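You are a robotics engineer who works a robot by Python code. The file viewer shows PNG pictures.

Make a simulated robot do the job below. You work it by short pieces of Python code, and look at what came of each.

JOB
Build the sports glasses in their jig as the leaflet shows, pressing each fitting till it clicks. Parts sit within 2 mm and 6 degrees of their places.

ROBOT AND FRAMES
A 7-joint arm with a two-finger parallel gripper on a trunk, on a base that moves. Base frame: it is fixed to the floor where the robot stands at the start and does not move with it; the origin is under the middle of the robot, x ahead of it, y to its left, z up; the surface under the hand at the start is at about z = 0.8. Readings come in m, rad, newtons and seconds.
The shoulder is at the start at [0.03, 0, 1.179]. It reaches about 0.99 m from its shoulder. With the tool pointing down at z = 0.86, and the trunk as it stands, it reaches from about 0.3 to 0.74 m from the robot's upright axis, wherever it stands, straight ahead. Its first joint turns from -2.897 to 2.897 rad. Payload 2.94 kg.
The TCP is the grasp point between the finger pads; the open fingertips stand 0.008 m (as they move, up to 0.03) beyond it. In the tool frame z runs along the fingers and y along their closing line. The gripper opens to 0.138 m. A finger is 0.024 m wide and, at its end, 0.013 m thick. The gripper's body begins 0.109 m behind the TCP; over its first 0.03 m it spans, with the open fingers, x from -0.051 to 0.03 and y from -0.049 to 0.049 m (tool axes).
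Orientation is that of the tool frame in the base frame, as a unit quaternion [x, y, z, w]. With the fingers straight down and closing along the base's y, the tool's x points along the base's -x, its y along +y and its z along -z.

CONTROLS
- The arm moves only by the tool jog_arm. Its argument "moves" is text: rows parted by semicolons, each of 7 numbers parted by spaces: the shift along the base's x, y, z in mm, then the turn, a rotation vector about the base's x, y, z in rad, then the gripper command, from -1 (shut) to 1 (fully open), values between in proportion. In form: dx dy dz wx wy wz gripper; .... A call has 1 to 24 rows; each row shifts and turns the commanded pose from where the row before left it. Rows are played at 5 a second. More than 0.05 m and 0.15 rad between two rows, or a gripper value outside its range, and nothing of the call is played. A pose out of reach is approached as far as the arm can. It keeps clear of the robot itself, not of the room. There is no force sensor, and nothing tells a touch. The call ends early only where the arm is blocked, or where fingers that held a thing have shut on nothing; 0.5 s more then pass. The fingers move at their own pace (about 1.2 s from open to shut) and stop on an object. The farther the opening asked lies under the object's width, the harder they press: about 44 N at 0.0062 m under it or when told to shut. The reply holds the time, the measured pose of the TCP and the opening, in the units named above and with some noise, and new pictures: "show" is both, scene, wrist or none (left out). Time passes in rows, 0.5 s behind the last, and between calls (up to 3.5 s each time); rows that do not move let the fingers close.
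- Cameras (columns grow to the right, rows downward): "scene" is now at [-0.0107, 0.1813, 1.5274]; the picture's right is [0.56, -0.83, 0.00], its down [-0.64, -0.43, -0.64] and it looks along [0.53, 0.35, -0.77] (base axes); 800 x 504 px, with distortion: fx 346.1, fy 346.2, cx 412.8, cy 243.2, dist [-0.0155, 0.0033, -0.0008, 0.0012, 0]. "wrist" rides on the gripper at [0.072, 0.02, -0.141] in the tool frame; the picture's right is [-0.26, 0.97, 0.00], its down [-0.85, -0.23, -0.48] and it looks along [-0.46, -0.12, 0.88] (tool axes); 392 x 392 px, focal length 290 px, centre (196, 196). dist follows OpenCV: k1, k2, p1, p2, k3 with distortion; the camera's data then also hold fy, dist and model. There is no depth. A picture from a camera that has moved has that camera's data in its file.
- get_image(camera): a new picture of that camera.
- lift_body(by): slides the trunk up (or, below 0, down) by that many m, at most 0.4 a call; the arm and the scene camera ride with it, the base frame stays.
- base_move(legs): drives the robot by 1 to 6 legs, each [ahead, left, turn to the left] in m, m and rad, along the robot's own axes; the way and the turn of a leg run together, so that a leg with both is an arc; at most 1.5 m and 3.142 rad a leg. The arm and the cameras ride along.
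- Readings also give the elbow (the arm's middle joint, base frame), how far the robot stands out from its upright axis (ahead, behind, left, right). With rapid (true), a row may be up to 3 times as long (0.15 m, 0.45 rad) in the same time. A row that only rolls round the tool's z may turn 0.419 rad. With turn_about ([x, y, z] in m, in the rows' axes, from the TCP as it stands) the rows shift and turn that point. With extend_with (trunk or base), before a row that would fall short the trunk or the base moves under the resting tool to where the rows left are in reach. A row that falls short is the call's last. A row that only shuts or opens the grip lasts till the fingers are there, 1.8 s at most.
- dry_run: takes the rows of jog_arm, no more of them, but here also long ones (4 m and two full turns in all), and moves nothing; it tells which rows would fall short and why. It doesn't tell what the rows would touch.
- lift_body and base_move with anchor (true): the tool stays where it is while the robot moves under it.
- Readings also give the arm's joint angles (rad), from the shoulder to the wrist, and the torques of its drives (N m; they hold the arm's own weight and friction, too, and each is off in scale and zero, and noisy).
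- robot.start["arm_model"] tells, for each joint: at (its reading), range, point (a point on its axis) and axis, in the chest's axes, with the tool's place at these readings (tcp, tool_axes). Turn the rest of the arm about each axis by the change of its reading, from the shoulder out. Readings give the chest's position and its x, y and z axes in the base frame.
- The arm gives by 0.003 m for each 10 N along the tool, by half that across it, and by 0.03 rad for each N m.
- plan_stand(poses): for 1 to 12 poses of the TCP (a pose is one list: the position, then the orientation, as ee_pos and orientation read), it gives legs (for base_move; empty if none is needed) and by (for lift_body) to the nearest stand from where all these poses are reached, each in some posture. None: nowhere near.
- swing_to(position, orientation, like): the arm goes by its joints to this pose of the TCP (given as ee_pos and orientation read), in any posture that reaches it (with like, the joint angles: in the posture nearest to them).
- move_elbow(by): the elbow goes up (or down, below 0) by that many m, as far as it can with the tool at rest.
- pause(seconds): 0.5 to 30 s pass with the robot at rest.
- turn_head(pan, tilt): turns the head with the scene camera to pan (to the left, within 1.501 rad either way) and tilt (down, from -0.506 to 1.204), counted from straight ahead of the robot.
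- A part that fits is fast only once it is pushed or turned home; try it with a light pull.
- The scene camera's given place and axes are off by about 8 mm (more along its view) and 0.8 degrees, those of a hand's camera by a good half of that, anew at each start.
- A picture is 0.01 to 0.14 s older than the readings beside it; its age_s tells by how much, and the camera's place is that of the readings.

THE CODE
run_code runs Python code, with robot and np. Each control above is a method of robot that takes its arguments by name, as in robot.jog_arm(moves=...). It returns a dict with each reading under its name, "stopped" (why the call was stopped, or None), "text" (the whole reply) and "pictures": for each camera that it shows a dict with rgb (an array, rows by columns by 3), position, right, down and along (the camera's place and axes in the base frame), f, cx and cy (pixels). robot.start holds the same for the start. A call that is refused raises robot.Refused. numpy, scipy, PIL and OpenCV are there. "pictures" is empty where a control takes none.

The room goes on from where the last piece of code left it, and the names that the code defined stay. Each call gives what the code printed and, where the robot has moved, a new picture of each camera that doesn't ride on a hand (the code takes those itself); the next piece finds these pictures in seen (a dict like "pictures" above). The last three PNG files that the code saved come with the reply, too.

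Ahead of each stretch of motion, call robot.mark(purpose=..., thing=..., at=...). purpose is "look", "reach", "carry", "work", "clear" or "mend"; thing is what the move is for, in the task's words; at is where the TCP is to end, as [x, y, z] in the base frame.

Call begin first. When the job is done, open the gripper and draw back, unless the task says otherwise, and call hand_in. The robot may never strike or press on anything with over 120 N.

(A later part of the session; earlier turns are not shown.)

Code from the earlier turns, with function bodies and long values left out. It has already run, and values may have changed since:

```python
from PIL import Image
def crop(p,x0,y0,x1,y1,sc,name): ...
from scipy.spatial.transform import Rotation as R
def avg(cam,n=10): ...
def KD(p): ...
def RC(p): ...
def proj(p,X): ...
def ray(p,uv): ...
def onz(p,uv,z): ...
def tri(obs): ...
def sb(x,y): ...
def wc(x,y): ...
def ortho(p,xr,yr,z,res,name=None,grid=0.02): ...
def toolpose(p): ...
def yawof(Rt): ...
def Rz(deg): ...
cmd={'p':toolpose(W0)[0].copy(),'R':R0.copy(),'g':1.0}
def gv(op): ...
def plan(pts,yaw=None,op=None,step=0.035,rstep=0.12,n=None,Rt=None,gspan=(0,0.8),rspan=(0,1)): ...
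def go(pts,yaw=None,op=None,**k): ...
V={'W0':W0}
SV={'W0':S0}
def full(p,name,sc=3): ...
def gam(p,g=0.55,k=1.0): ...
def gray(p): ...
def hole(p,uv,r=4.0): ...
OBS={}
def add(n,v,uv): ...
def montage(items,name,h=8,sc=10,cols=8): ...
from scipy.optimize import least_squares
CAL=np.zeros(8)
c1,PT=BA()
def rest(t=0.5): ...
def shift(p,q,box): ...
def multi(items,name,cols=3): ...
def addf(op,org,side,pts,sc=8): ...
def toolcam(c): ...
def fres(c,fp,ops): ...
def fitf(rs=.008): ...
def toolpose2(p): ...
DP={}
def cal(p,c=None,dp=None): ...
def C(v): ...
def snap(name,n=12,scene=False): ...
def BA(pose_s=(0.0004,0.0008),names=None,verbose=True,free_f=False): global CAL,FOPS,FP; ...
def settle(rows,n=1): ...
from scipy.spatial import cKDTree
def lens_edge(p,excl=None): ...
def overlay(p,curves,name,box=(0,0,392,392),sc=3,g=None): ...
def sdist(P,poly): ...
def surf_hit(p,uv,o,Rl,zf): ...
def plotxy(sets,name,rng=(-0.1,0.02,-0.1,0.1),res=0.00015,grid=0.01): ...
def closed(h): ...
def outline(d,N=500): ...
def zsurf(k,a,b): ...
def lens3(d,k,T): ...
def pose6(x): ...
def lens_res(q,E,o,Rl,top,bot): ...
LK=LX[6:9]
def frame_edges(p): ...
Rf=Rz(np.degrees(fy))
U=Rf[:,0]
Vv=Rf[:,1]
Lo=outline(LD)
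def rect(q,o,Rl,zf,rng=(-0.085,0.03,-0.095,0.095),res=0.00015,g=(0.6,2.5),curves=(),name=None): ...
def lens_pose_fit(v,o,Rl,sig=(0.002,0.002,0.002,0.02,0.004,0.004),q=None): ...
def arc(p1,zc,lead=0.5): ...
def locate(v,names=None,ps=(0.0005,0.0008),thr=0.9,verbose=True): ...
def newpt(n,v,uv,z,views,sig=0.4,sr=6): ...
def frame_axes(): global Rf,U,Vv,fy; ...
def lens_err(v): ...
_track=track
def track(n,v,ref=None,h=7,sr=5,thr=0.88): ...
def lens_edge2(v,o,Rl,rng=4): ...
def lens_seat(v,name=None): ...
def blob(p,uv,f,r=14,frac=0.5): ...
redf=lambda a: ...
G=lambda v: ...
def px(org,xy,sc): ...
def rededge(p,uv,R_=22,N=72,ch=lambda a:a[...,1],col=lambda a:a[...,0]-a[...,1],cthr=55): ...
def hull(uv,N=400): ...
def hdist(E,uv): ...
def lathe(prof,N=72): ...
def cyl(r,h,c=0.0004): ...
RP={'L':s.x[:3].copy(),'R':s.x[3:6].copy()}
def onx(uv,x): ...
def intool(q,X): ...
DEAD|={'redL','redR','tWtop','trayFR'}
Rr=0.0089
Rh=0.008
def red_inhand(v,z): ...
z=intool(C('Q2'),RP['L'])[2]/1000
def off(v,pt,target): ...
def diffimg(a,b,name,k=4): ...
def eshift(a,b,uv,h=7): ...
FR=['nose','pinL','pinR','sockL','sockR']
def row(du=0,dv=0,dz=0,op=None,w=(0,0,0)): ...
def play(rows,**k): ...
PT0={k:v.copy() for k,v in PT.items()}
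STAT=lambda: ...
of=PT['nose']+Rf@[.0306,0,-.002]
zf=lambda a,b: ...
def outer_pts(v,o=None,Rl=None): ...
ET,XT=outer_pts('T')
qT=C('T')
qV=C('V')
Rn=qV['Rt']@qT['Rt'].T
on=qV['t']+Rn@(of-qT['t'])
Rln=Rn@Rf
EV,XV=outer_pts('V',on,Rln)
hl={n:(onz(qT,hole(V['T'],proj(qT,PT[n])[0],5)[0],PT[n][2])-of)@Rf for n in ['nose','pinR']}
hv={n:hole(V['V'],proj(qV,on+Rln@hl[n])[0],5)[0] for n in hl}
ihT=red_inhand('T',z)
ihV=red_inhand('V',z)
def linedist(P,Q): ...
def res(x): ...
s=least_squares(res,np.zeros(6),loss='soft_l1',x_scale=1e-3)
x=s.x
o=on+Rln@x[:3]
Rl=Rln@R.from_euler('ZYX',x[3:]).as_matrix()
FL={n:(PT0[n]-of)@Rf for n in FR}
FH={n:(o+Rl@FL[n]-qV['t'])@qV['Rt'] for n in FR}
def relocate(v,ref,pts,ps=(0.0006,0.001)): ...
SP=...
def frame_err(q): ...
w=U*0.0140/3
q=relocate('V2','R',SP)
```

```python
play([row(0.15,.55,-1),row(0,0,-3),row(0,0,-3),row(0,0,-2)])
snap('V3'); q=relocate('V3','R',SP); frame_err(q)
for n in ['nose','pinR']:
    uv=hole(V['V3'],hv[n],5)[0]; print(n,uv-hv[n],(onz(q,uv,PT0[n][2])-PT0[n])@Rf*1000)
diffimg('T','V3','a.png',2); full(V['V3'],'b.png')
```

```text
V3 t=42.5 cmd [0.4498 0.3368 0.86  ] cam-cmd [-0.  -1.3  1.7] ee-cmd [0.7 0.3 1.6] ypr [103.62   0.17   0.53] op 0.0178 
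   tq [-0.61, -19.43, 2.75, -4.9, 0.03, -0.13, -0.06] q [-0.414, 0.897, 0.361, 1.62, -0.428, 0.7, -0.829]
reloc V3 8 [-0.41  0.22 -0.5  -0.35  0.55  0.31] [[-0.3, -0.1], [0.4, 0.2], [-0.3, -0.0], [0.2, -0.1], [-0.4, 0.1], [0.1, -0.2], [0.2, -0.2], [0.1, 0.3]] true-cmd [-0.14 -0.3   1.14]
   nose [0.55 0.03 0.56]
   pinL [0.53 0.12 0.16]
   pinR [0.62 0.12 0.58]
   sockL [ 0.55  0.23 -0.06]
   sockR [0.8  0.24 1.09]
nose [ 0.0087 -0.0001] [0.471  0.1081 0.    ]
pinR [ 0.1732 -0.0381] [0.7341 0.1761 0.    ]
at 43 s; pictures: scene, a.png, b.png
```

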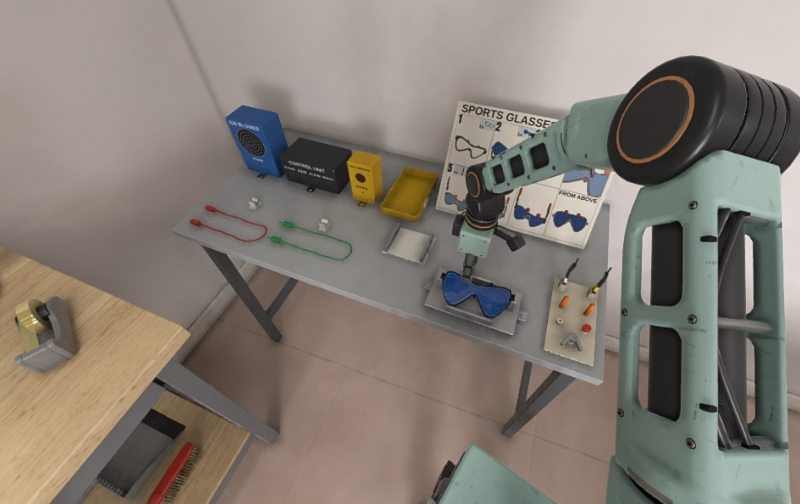

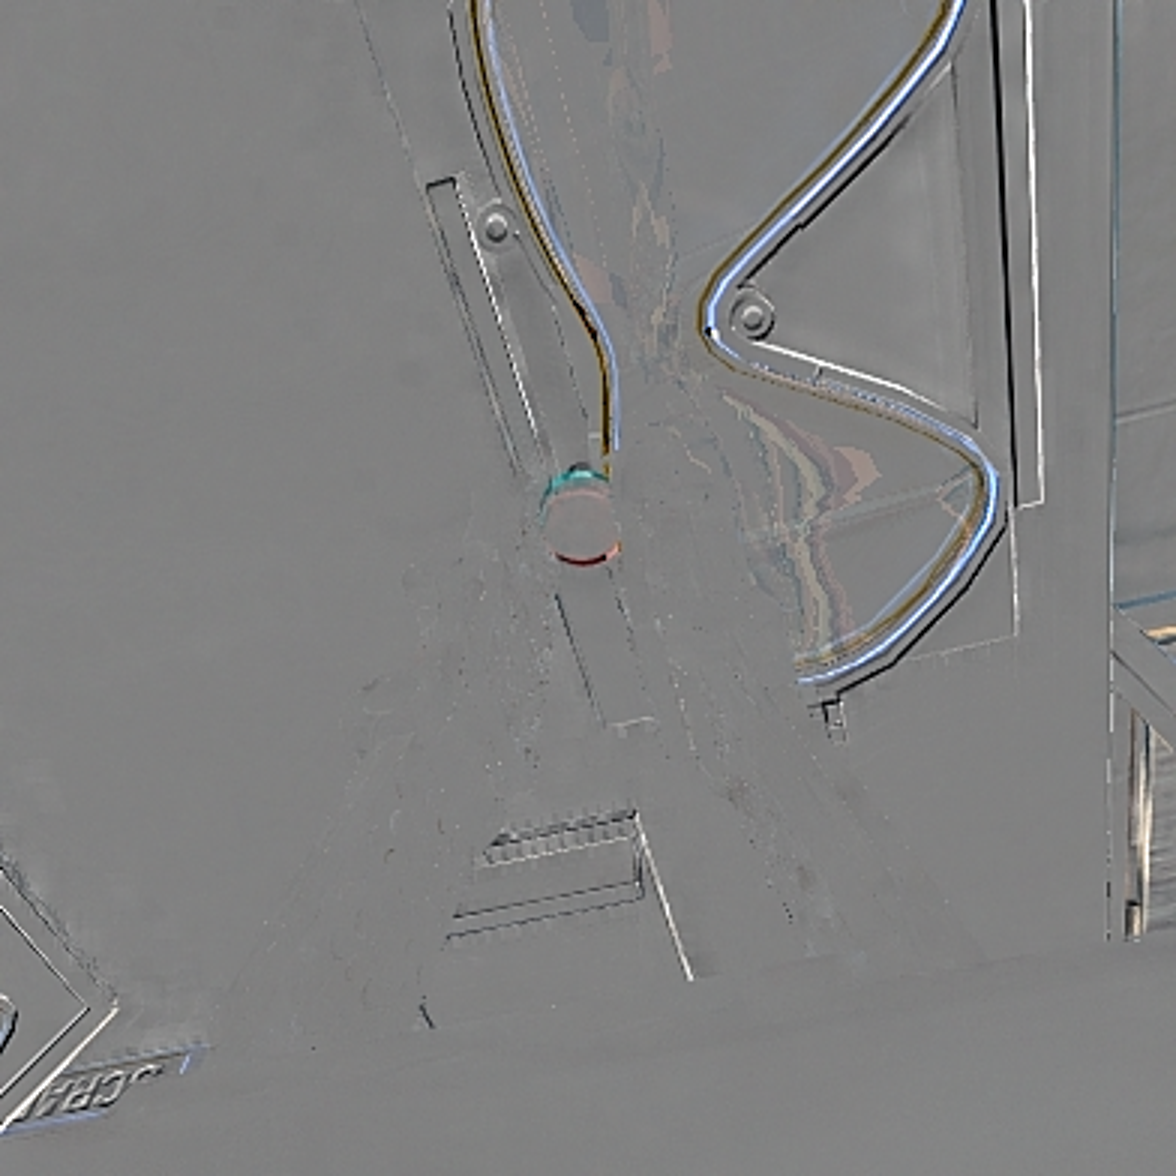

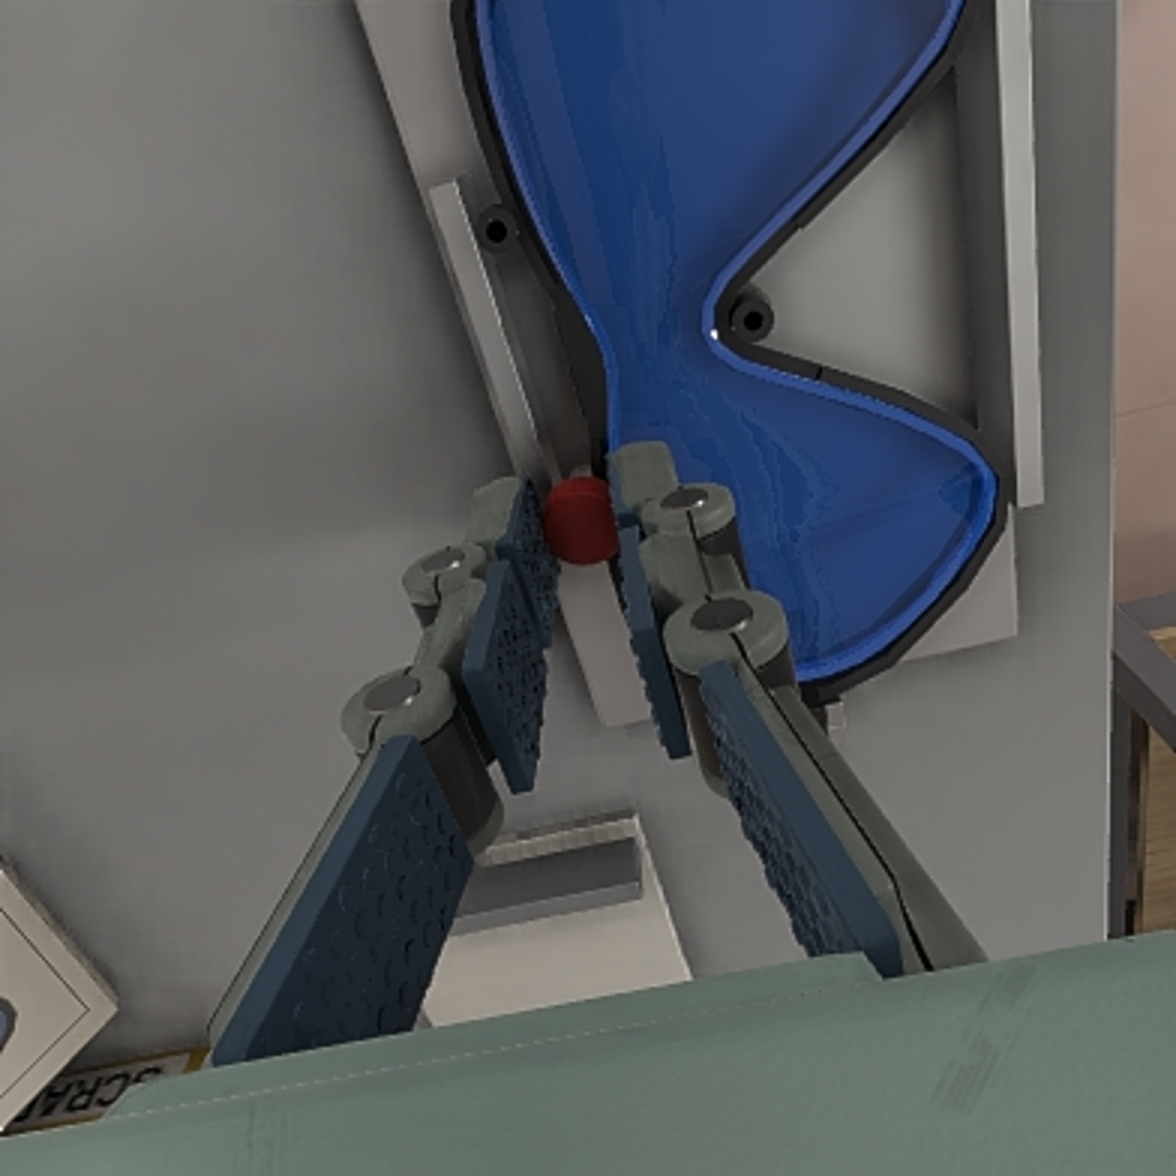

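```python
robot.mark(purpose='clear',thing='red pin',at=(cmd['p']+[0,0,.022]).tolist())
play([row(op=0.026),row(0,0,8),row(0,0,14)])
snap('W',scene=True); q=relocate('W','R',SP)
ok=V['W']['opening']>0.024
for n in ['nose','pinR']:
    uv=hole(V['W'],proj(q,PT0[n])[0],5)[0]; e=(onz(q,uv,PT0[n][2])-PT0[n])@Rf*1000; print(n,e); ok&=np.linalg.norm(e)<1.5
lens_seat('W'); full(V['W'],'b.png')
if ok:
    gp=RP['R']+U*0.0008-Vv*0.0006; gp[2]=0.8452
    robot.mark(purpose='reach',thing='second red pin',at=gp.tolist())
    play(settle(plan(arc(gp,0.903),yaw=103.6,step=0.038)))
    snap('X',scene=True); q=locate('X',STAT(),thr=.85); print(intool(q,RP['R']))
    overlay(V['X'],[(hull(proj(q,RP['R']+cyl(Rr,Rh))),'yellow','l')],'a.png')
```

```text
W t=43.8 cmd [0.4498 0.3368 0.882 ] cam-cmd [-1.6 -0.1 -0.6] ee-cmd [-1.5 -0.9  0. ] ypr [103.59   0.25   0.67] op 0.0263 
   tq [-0.48, -20.32, 3.22, -5.71, 0.09, 0.07, 0.03] q [-0.401, 0.855, 0.379, 1.63, -0.414, 0.731, -0.838]
reloc W 8 [ 0.85 -0.2  -0.57 -0.19 -0.41  0.48] [[-0.1, 0.1], [-0.1, 0.0], [0.0, -0.0], [-0.0, -0.1], [0.0, -0.1], [0.2, -0.1], [-0.1, 0.1], [-0.0, -0.1]] true-cmd [-0.83 -0.55 -0.88]
nose [0.0223 0.2377 0.    ]
pinR [0.1709 0.4124 0.    ]
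lens W 365 brow centre vs nominal [-0.47 -0.13 -0.43] ypr [ 0.07 -0.42 -0.86] med 0.35
X t=47.0 cmd [0.4876 0.0552 0.8452] cam-cmd [ 0.3 -2.5  1.9] ee-cmd [ 0.5 -1.6  1.7] ypr [103.6    0.08   0.06] op 0.0263 
   tq [-1.28, -18.77, 2.23, -3.87, -0.03, -0.1, 0.06] q [0.15, 0.792, 0.33, 1.913, -0.482, 0.517, -1.295]
locate X [-0.64  0.96  0.65  0.17  0.06 -0.43] {'jigFR': [-0.3, 0.8], 'tabRF': [-0.5, 0.0], 'trayNL': [-0.1, -0.4], 'trayNR': [0.1, -0.5], 'table': [0.4, 0.6], 'trayFR': [0.2, 0.1]}
  true-cmd (u,v,z) mm [-0.52 -0.97  2.44]
[-1.5213  0.2382 33.6112]
at 47 s; pictures: scene, b.png, a.png
```

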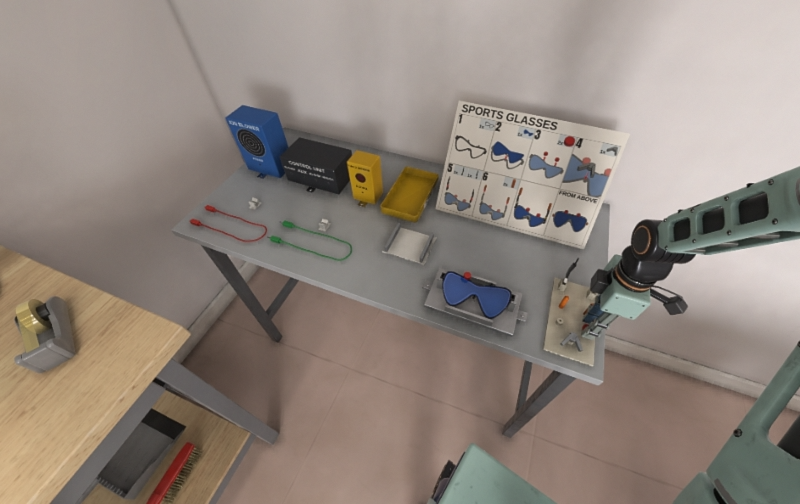

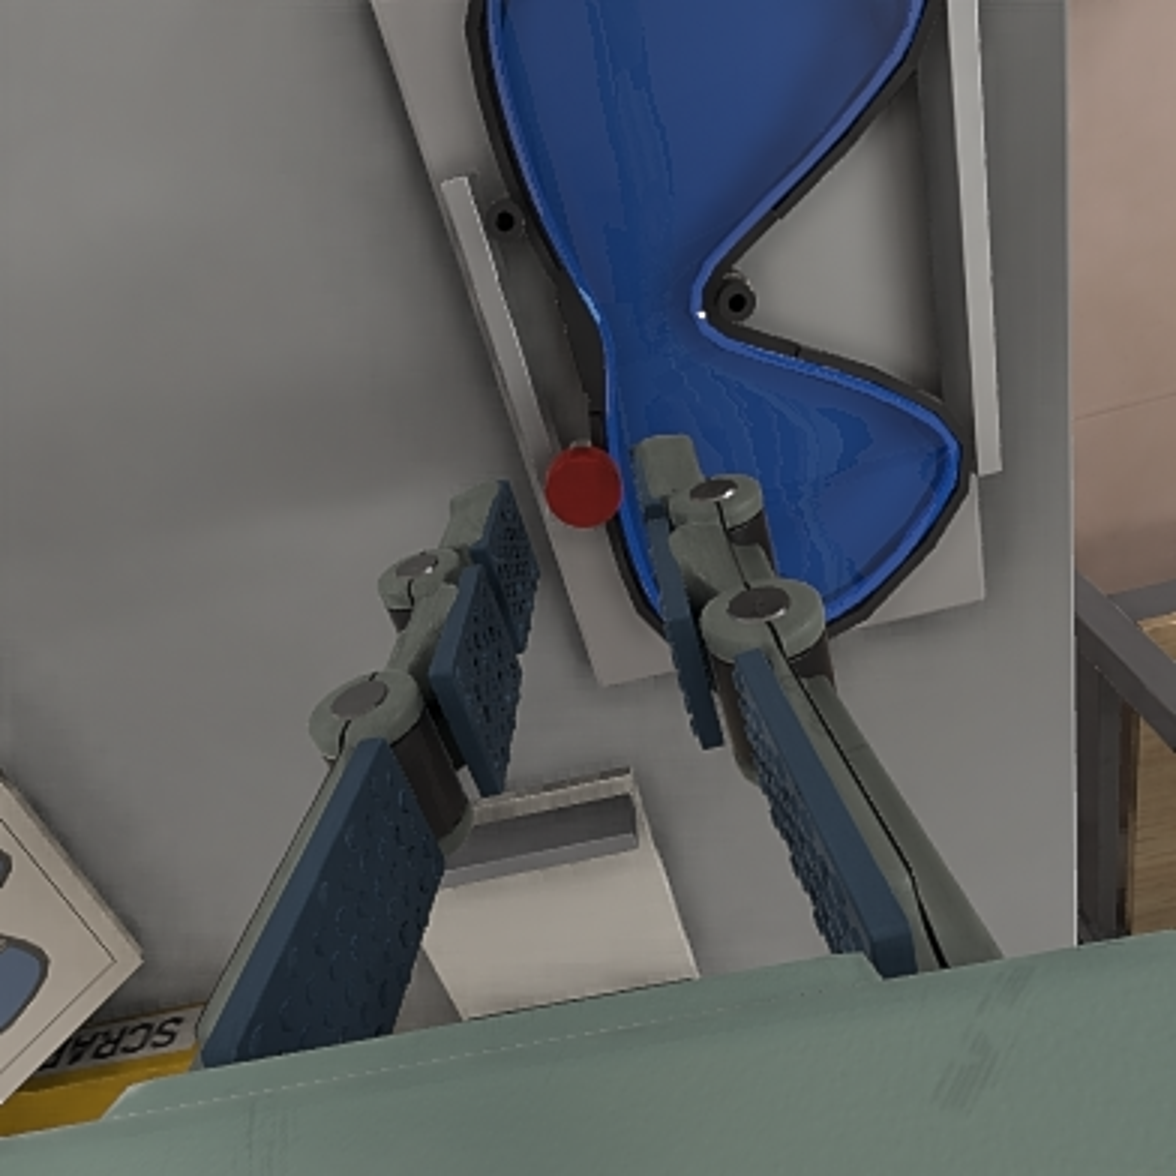

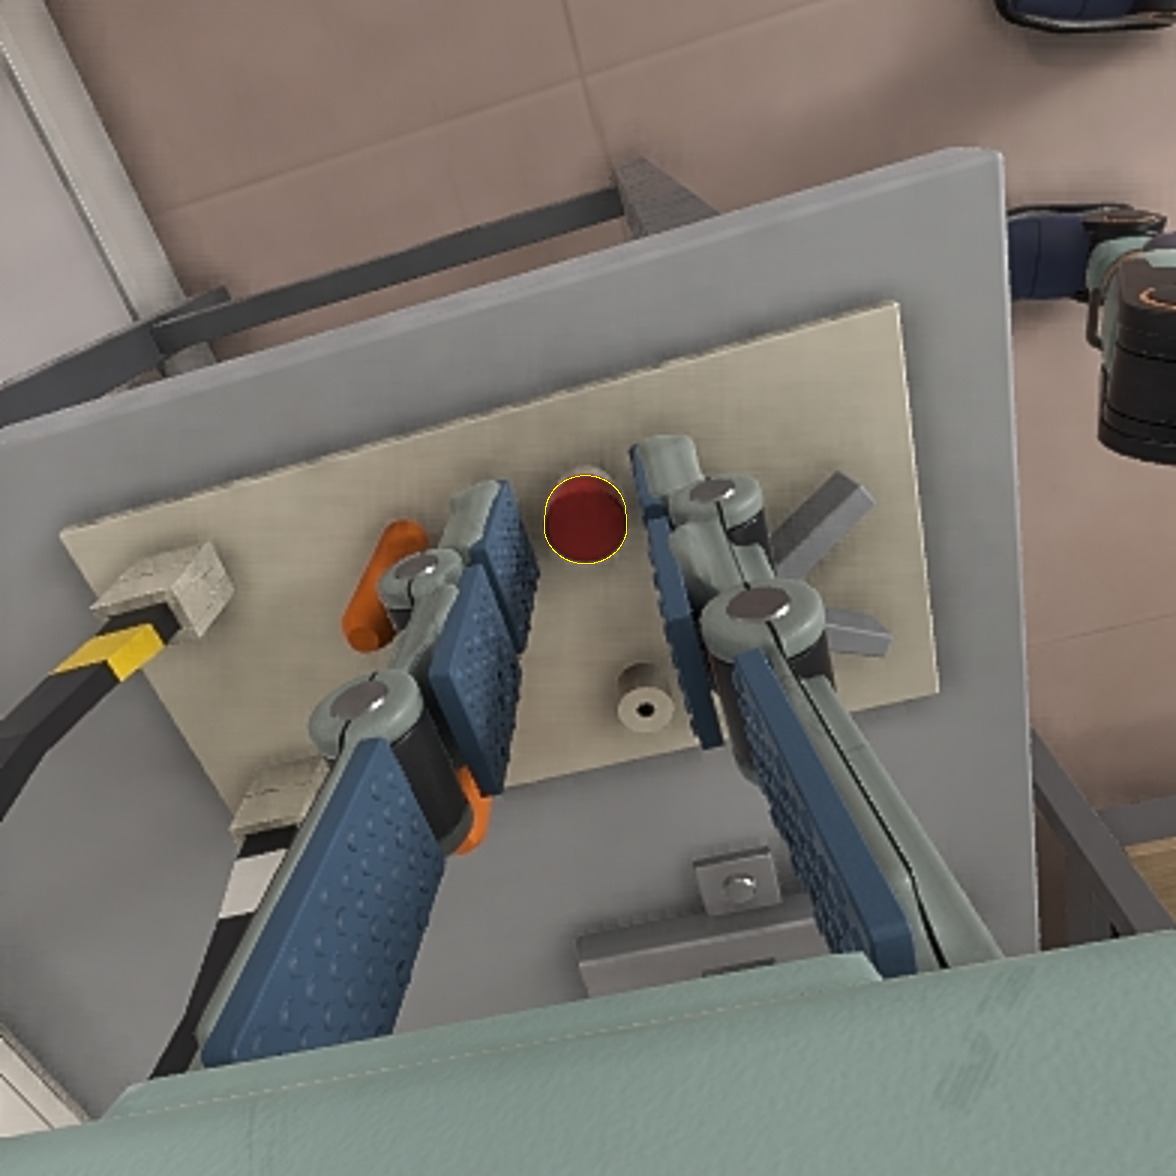

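```python
for v in ['R','S','T','T2','V3','W']: lens_seat(v)
oo=PT['nose']+Rf@[.0306,0,-.003]
I1=rect(C('R'),oo,Rf,zf,rng=(-0.085,0.02,-0.08,0.06),res=0.00015,g=(.7,2)); I2=rect(C('W'),oo,Rf,zf,rng=(-0.085,0.02,-0.08,0.06),res=0.00015,g=(.7,2))
I=Image.new('RGB',(I1.width,I1.height*2)); I.paste(I1,(0,0)); I.paste(I2,(0,I1.height)); I.save('a.png')
multi([(SV['Q'],(432,262,522,326),11),(SV['X'],(432,262,522,326),11)],'b.png',1)
```

```text
lens R 338 brow centre vs nominal [0.28 0.06 0.39] ypr [ 0.16 -0.78 -1.06] med 0.21
lens S 331 brow centre vs nominal [0.28 0.11 0.14] ypr [ 0.2  -0.85 -0.91] med 0.23
lens T 332 brow centre vs nominal [ 0.33  0.07 -0.09] ypr [ 0.09 -0.81 -1.03] med 0.37
lens T2 330 brow centre vs nominal [ 0.24  0.06 -0.23] ypr [ 0.08 -0.61 -0.9 ] med 0.25
lens V3 327 brow centre vs nominal [ 0.03 -0.37 -0.19] ypr [ 0.02 -0.24 -0.93] med 0.35
lens W 365 brow centre vs nominal [-0.47 -0.13 -0.43] ypr [ 0.07 -0.42 -0.86] med 0.35
Traceback (most recent call last):
  File "code54", line 6, in <module>
    multi([(SV['Q'],(432,262,522,326),11),(SV['X'],(432,262,522,326),11)],'b.png',1)
            ~~^^^^^
KeyError: 'Q'
at 47 s; pictures: a.png
```

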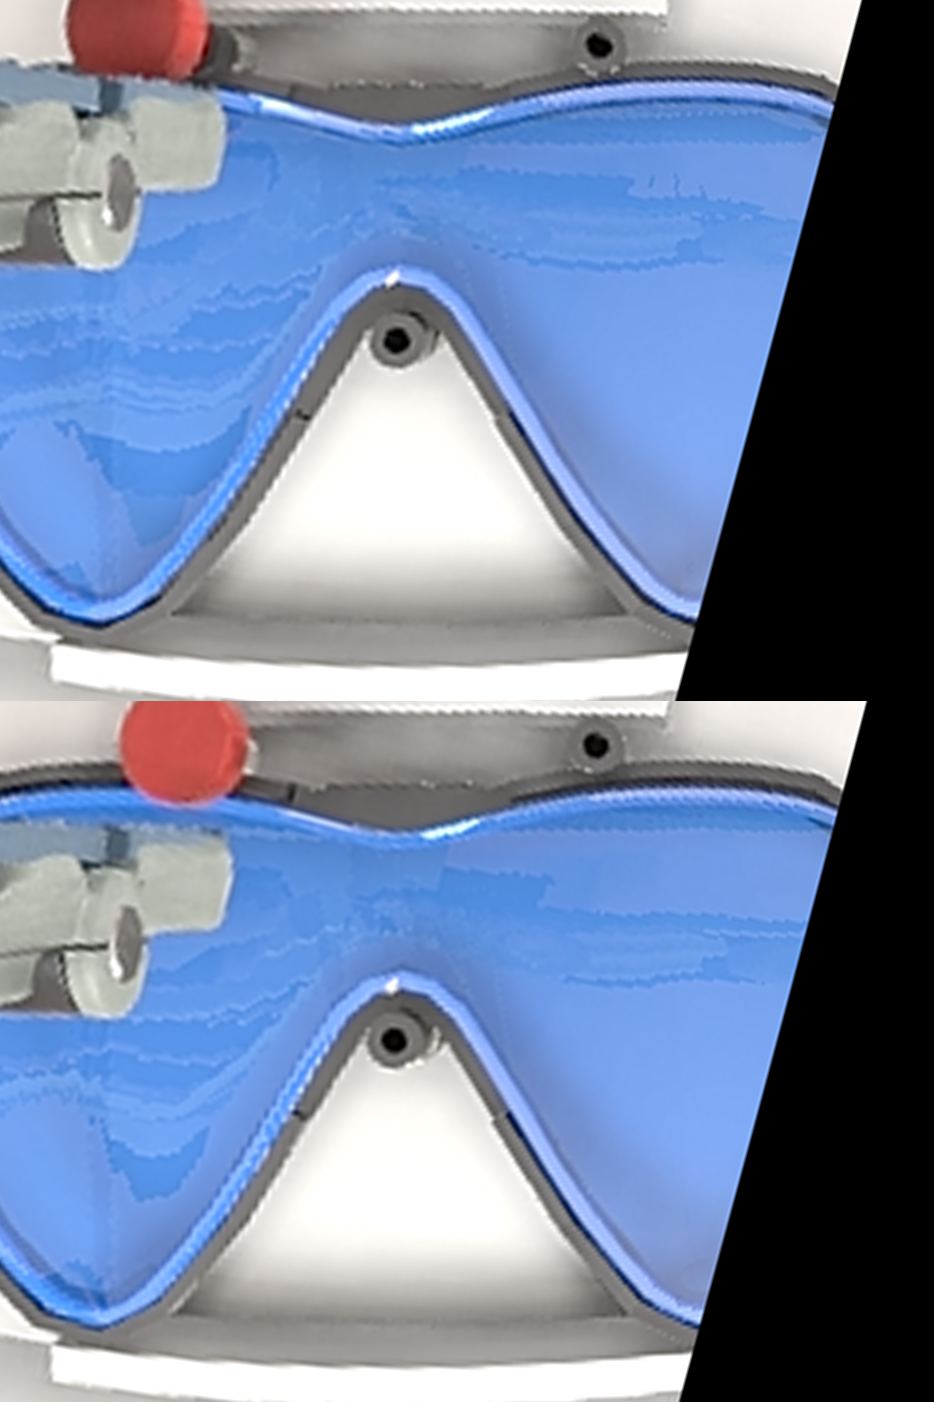

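```python
play([row(0,1.2,-2.2,op=0.022),row(op=0.019),row(op=0.009)])
snap('X2'); locate('X2',STAT(),thr=.85)
z=intool(C('X2'),RP['R'])[2]/1000; print(intool(C('X2'),RP['R']))
if 0.016<V['X2']['opening']<0.0195 and z<0.0328:
    hp=PT0['pinR']+U*0.0008+Vv*0.0002; hp[2]=0.8273+z+.004+0.017
    robot.mark(purpose='carry',thing='second red pin',at=[hp[0],hp[1],0.861])
    play(settle(plan(arc(hp,0.910),step=0.035)))
    snap('Y',scene=True); q=locate('Y',STAT())
    ih=(red_inhand('X2',z)+red_inhand('Y',z))/2
    for n in ['nose','sockR','sockL']:
        t=track(n,'Y')
        if t: print(n,t[1],(onz(q,t[0],PT0[n][2])-PT0[n])@Rf*1000)
    off('Y',ih+[0,0,.004],PT0['pinR'])
    full(V['Y'],'a.png')
```

```text
X2 t=48.1 cmd [0.4873 0.0564 0.843 ] cam-cmd [-0.4 -2.4  1.4] ee-cmd [-0.1 -1.3  2.3] ypr [103.63   0.14  -0.01] op 0.0176 
   tq [-0.58, -18.83, 2.12, -4.34, 0.05, 0.0, 0.03] q [0.143, 0.796, 0.325, 1.915, -0.485, 0.51, -1.29]
locate X2 [-0.32  0.83  0.47  0.25  0.09 -0.66] {'jigFR': [-0.0, 0.7], 'tabRF': [-0.4, 0.3], 'trayNL': [-0.3, -0.4], 'trayNR': [0.1, -0.4], 'table': [0.3, 1.2], 'trayFR': [0.1, -0.1]}
  true-cmd (u,v,z) mm [-0.83 -0.84  2.31]
[-0.218  -0.1054 31.2727]
Y t=50.9 cmd [0.4635 0.2791 0.8796] cam-cmd [-0.7  0.2 -0.7] ee-cmd [ 0.9  0.4 -0.1] ypr [103.49   0.16  -0.04] op 0.0176 
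   tq [-1.17, -20.41, 2.78, -4.82, -0.01, -0.12, 0.11] q [-0.293, 0.822, 0.379, 1.712, -0.435, 0.693, -0.909]
locate Y [-0.13  0.41  0.34  0.43  0.02  1.52] {'jigFR': [-0.1, 0.4], 'jigFL': [0.3, 0.4], 'jigNL': [0.1, 0.1], 'wallNL': [0.2, -0.1], 'standNR': [0.2, 0.3], 'wallNR': [-0.6, -0.8]}
  true-cmd (u,v,z) mm [ 0.13  0.73 -0.06]
X2 in hand [0.0111 0.1827] 31.27268471120216 0.43315731824132325 -0.3176928733875842
Y in hand [0.1178 0.1812] 31.27268471120216 0.6162048645172973 -0.13032231002010053
nose 0.9914739701640167 [-0.111   0.1936  0.    ]
sockR 0.9609397445086112 [0.0041 0.1919 0.    ]
Y part - target (u,v,z) mm [ 0.65  0.88 17.37]
at 51 s; pictures: scene, a.png
```

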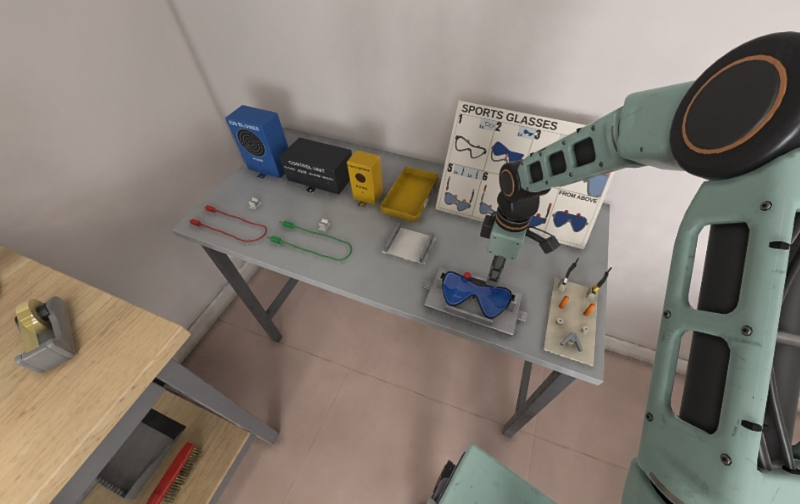

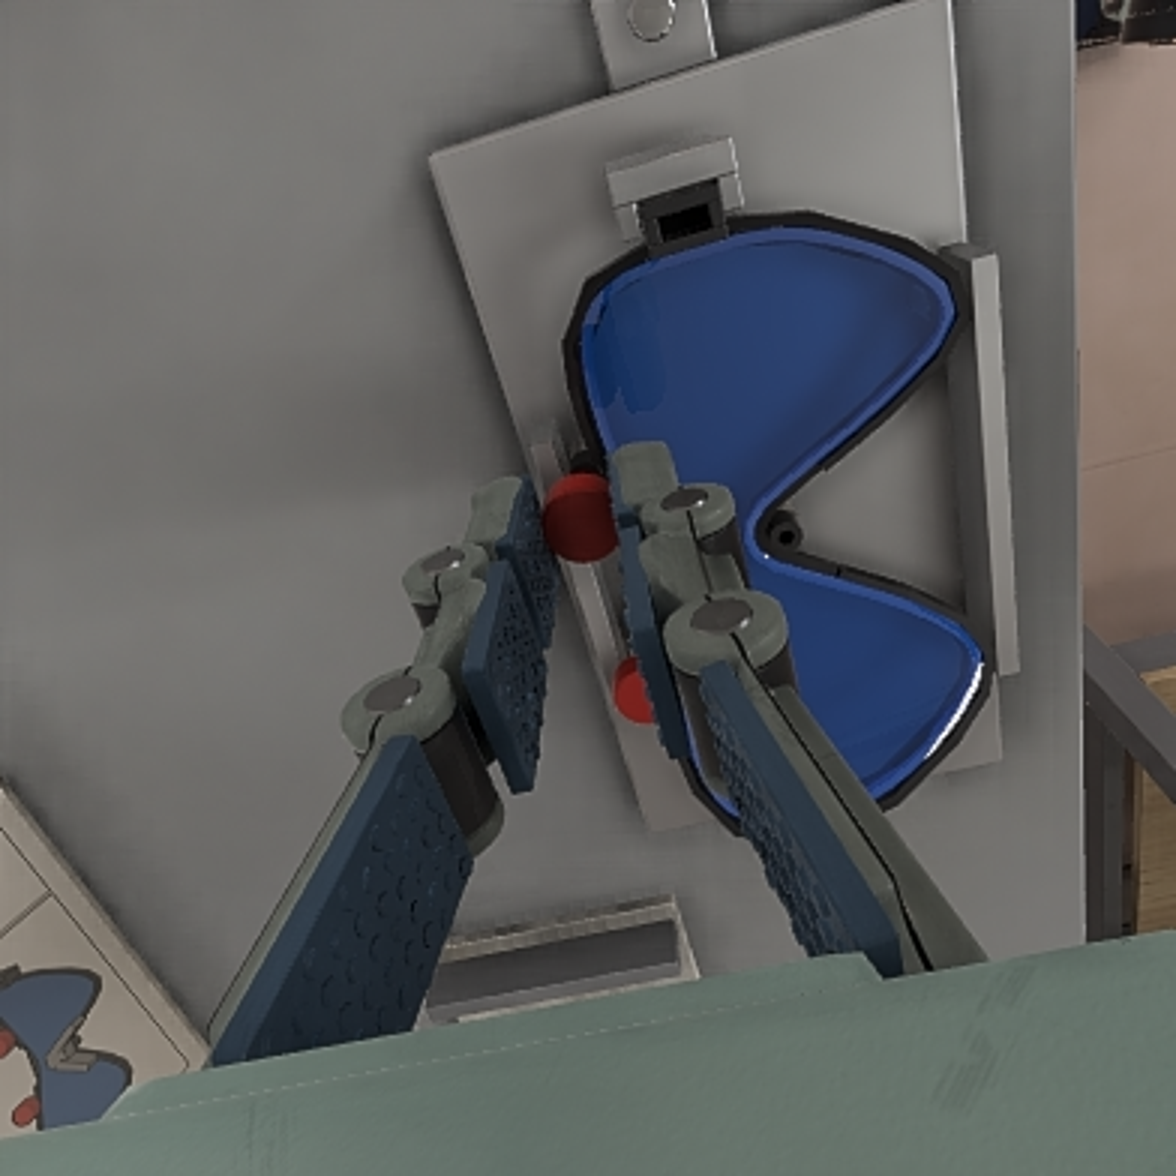

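```python
def fshift(v,names=('nose','sockR','sockL','pinR')):
    q=C(v); es=[]
    for n in names:
        if n in DEAD: continue
        t=track(n,v,thr=.92)
        if t: es.append(onz(q,t[0],PT0[n][2])-PT0[n]); print('   ',n,round(t[1],3),(es[-1]@Rf*1000).round(2))
    return np.mean(es,0) if es else np.zeros(3)
DEAD.add('pinR')
play([row(-.65,-.6,-4),row(0,0,-4),row(0,0,-2.5)])
snap('Y2'); locate('Y2',STAT()); e=off('Y2',ih+[0,0,.004],PT0['pinR']+fshift('Y2'))
multi([(gam(V['Y'],.7,1.6),(155,135,235,205),8),(gam(V['Y2'],.7,1.6),(155,135,235,205),8)],'b.png',2)
```

```text
Y2 t=51.8 cmd [0.463  0.2783 0.8691] cam-cmd [-0.3 -2.7  0.5] ee-cmd [-0.1  0.2  0.7] ypr [103.59   0.15  -0.05] op 0.0176 
   tq [-0.8, -20.31, 2.72, -4.93, -0.05, -0.04, 0.05] q [-0.297, 0.838, 0.37, 1.716, -0.443, 0.674, -0.904]
locate Y2 [-0.24  1.05  0.29  0.46  0.03  1.08] {'jigFR': [0.0, 0.4], 'jigFL': [0.3, 0.5], 'jigNL': [0.1, 0.1], 'wallNL': [0.2, -0.1], 'standNR': [-0.1, -0.1], 'wallNR': [-0.7, -0.6]}
  true-cmd (u,v,z) mm [-0.49 -0.08  0.88]
    nose 0.988 [-0.01  0.21  0.  ]
    sockR 0.937 [1.   0.16 0.  ]
Y2 part - target (u,v,z) mm [-1.11 -0.73  7.81]
at 52 s; pictures: scene, b.png
```

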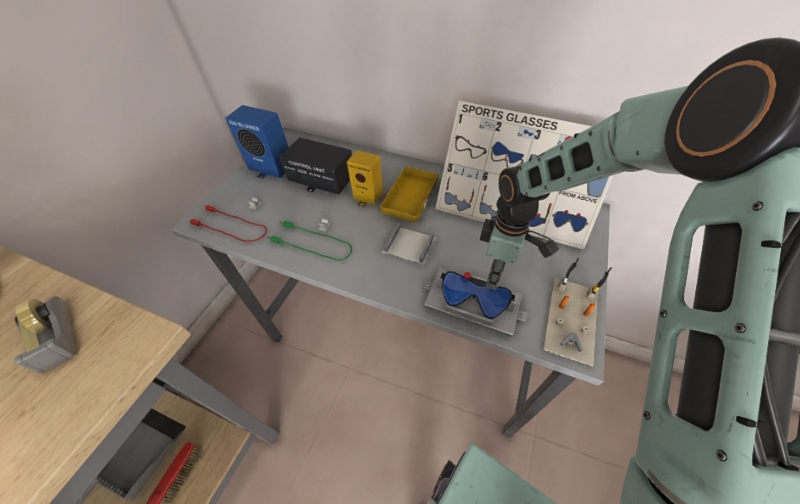

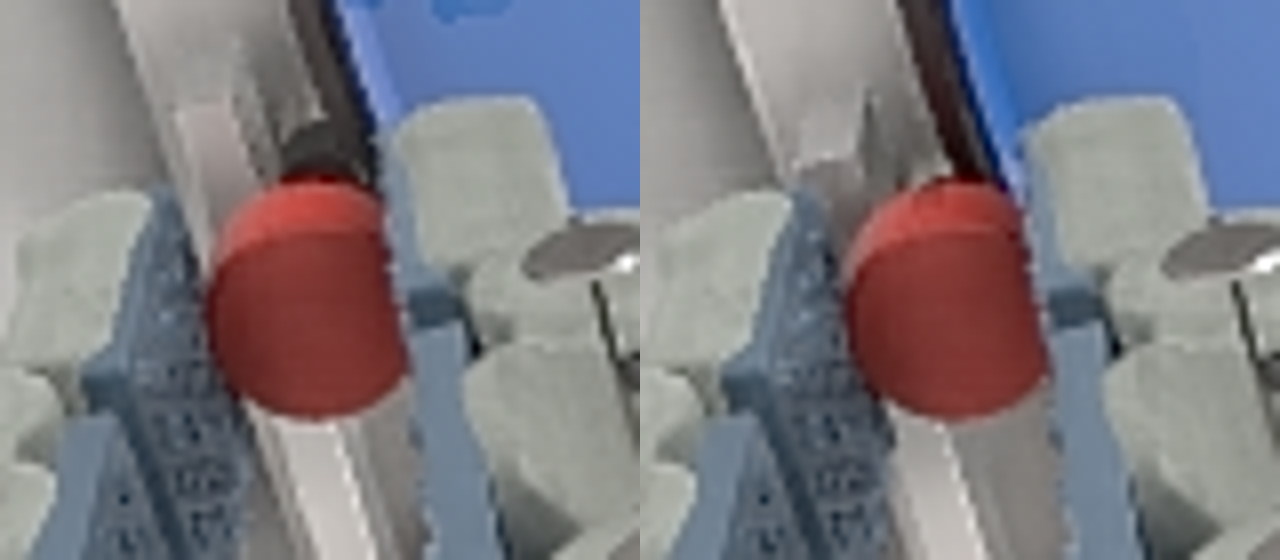

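```python
def track(n,v,ref=None,h=7,sr=5,thr=0.88):
    if n in('pinL','pinR','nose'): return _track(n,v,ref,4,sr,thr)
    if n in('sockL','sockR'): return _track(n,v,ref or {'sockL':'D','sockR':'C'}[n],15,4,thr-.06)
    return _track(n,v,ref,h,sr,thr)
fshift('Y2')
robot.mark(purpose='work',thing='second red pin',at=(cmd['p']+[0,0,-.0085]).tolist())
play([row(.5,.6,-0.5),row(0,0,-1.5),row(0,0,-2.5),row(0,0,-3),row(0,0,-2.5)])
snap('Y3'); locate('Y3',STAT()); e=off('Y3',ih+[0,0,.004],PT0['pinR']+fshift('Y3',['nose'])); red_inhand('Y3',z)
```

```text
nose 0.988 [-0.01  0.21  0.  ]
Y3 t=53.2 cmd [0.4634 0.279  0.8591] cam-cmd [ 0.7 -0.2  2.3] ee-cmd [0.4 0.2 2.6] ypr [103.6    0.23   0.  ] op 0.0176 
   tq [-0.82, -18.8, 2.06, -5.12, -0.01, -0.11, -0.02] q [-0.304, 0.857, 0.363, 1.707, -0.449, 0.661, -0.899]
locate Y3 [-0.5  -0.18 -0.22  0.27 -0.02  0.74] {'jigFR': [0.2, 0.3], 'jigFL': [-0.1, 0.2], 'jigNL': [0.1, 0.0], 'wallNL': [0.4, -0.3], 'standNR': [0.2, -0.1], 'wallNR': [-0.7, -0.7]}
  true-cmd (u,v,z) mm [ 0.03 -0.23  2.26]
    nose 0.987 [ 0.34 -0.05  0.  ]
Y3 part - target (u,v,z) mm [ 0.02 -0.   -0.81]
Y3 in hand [0.1128 0.1639] 31.27268471120216 0.6714131452797764 -0.21617622798370084
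at 53 s; pictures: scene
```

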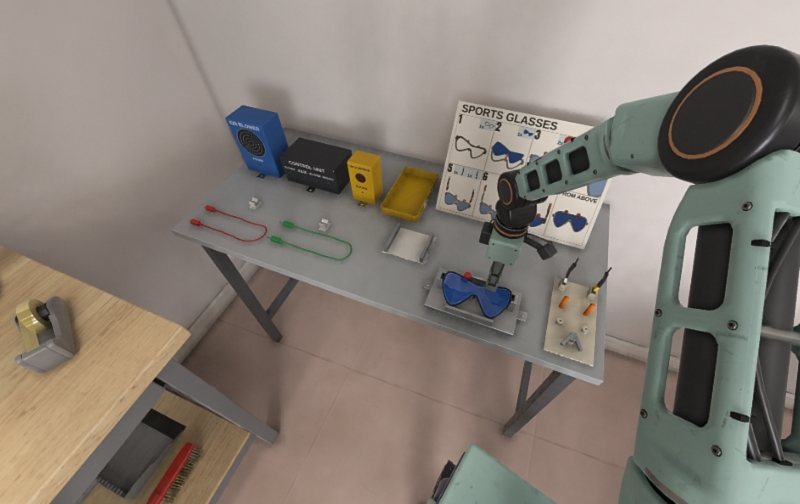

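```python
play([row(0,0,-2.4),row(0,0,-2.3),row(0,0,-2.3)])
snap('Y4'); locate('Y4',STAT(),verbose=False); e=off('Y4',ih+[0,0,.004],PT0['pinR'])
play([row(0,0,4),row(0,0,4),row(0,0,3.3)])
snap('Y5'); locate('Y5',STAT(),verbose=False); e=off('Y5',ih+[0,0,.004],PT0['pinR'])
def follow(a,b,pts):
    for n,X,h in pts:
        uv=proj(C(a),X)[0]; print('  ',n,'seen shift',eshift(a,b,uv,h).round(2),'if it stayed',(proj(C(b),X)[0]-uv).round(2))
follow('Y4','Y5',[('nose',PT0['nose'],4),('sockR',PT0['sockR'],9),('redL',PT0['pinL']+U*.006+[0,0,.005],6),('jigFL',PT['jigFL'],7),('wallNL',PT['wallNL'],6)])
diffimg('Y4','Y5','a.png',3)
```

```text
Y4 t=54.0 cmd [0.4634 0.279  0.8521] cam-cmd [ 0.2 -0.5  9.1] ee-cmd [0.4 0.2 9.6] ypr [103.48   0.09   0.03] op 0.0176 
   tq [-1.35, -11.76, 1.51, -3.22, -0.24, -0.92, 0.04] q [-0.305, 0.862, 0.361, 1.703, -0.45, 0.663, -0.899]
  true-cmd (u,v,z) mm [-0.2  -0.21  9.18]
Y4 part - target (u,v,z) mm [ 0.22 -0.03 -0.89]
Y5 t=54.9 cmd [0.4634 0.279  0.8634] cam-cmd [-0.3 -1.   0.8] ee-cmd [-0.5 -0.9 -0.5] ypr [103.8   -0.01   0.07] op 0.0176 
   tq [-1.32, -19.57, 2.65, -3.42, 0.17, 0.53, 0.07] q [-0.302, 0.848, 0.363, 1.716, -0.449, 0.658, -0.897]
  true-cmd (u,v,z) mm [-0.25 -0.31  0.21]
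Y5 part - target (u,v,z) mm [ 0.24 -0.12  1.44]
   nose seen shift [-0.24 -0.22] if it stayed [-0.74 -1.16]
   sockR seen shift [ 0.19 -0.18] if it stayed [-0.1  -0.21]
   redL seen shift [0.16 0.04] if it stayed [-0.35 -1.87]
   jigFL seen shift [-0.5  -1.93] if it stayed [-0.56 -1.82]
   wallNL seen shift [-1.74 -1.5 ] if it stayed [-1.67 -1.21]
at 55 s; pictures: scene, a.png
```

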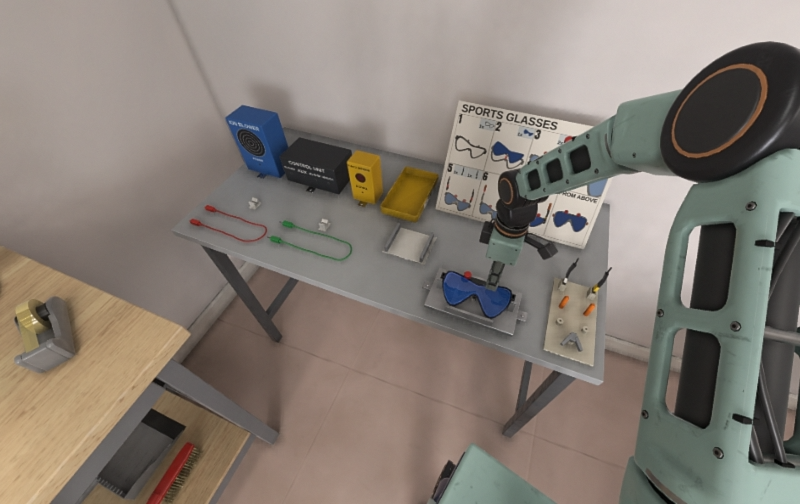

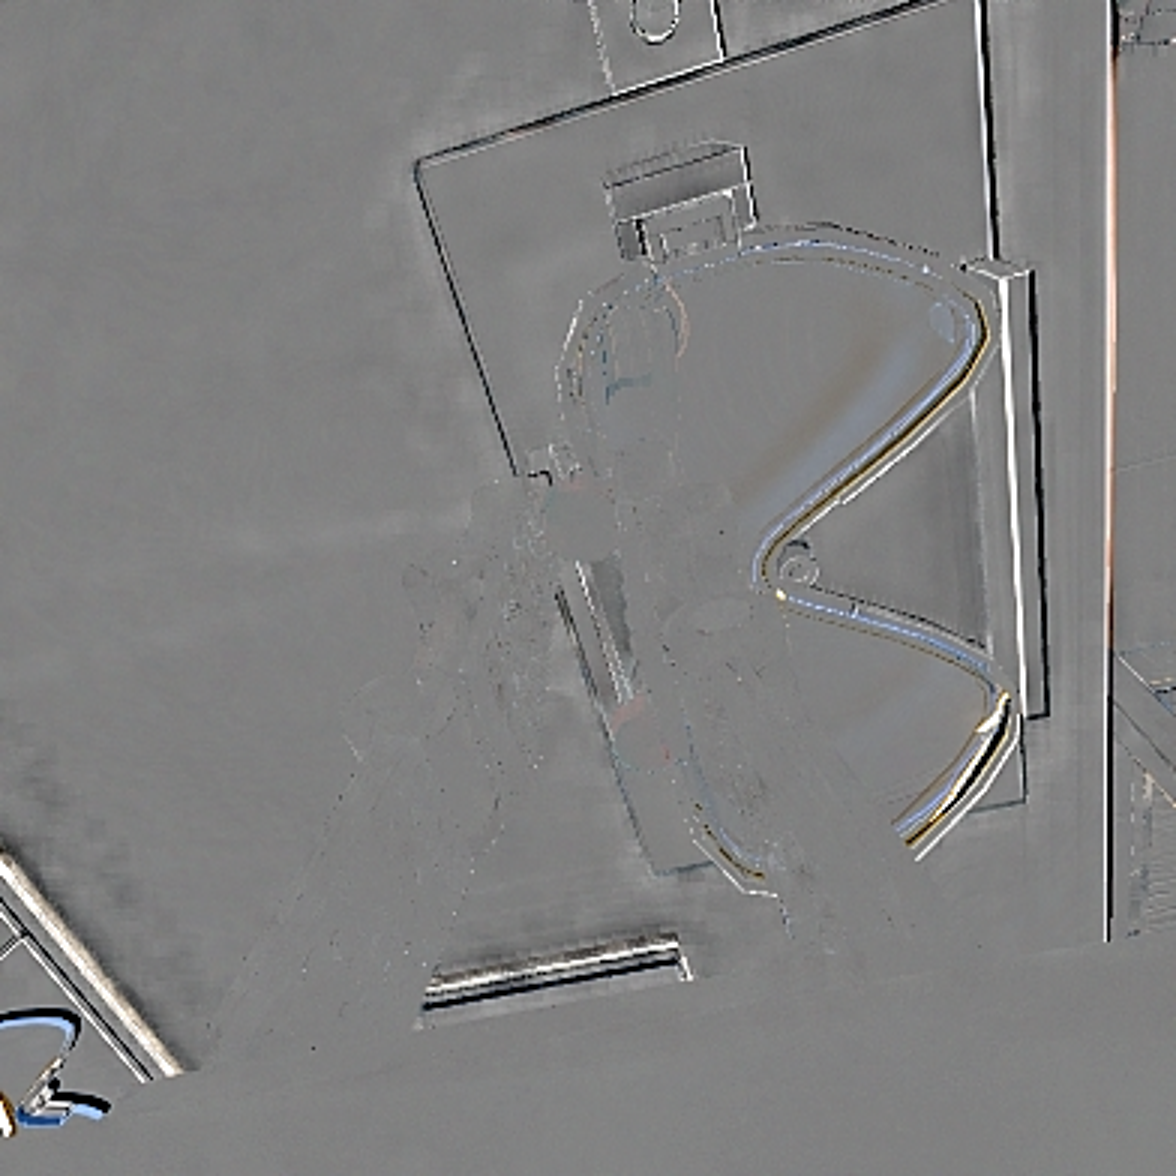

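```python
def stretch(v,lo,hi): return (V[v]['rgb']-lo)/(hi-lo)*255
multi([(stretch('Q',50,150),(212,58,294,152),8),(stretch('P',60,170),(205,52,271,128),10)],'a.png',2)
multi([(stretch('A',40,160),(50,94,102,136),13),(stretch('W0',50,170),(150,130,188,168),16),(stretch('X',40,160),(245,150,305,225),8),(SV['X'],(556,326,588,358),19)],'b.png',2)
crop(stretch('Y',20,190),0,315,60,385,14,'c.png')
```

```text
at 55 s; pictures: a.png, b.png, c.png
```

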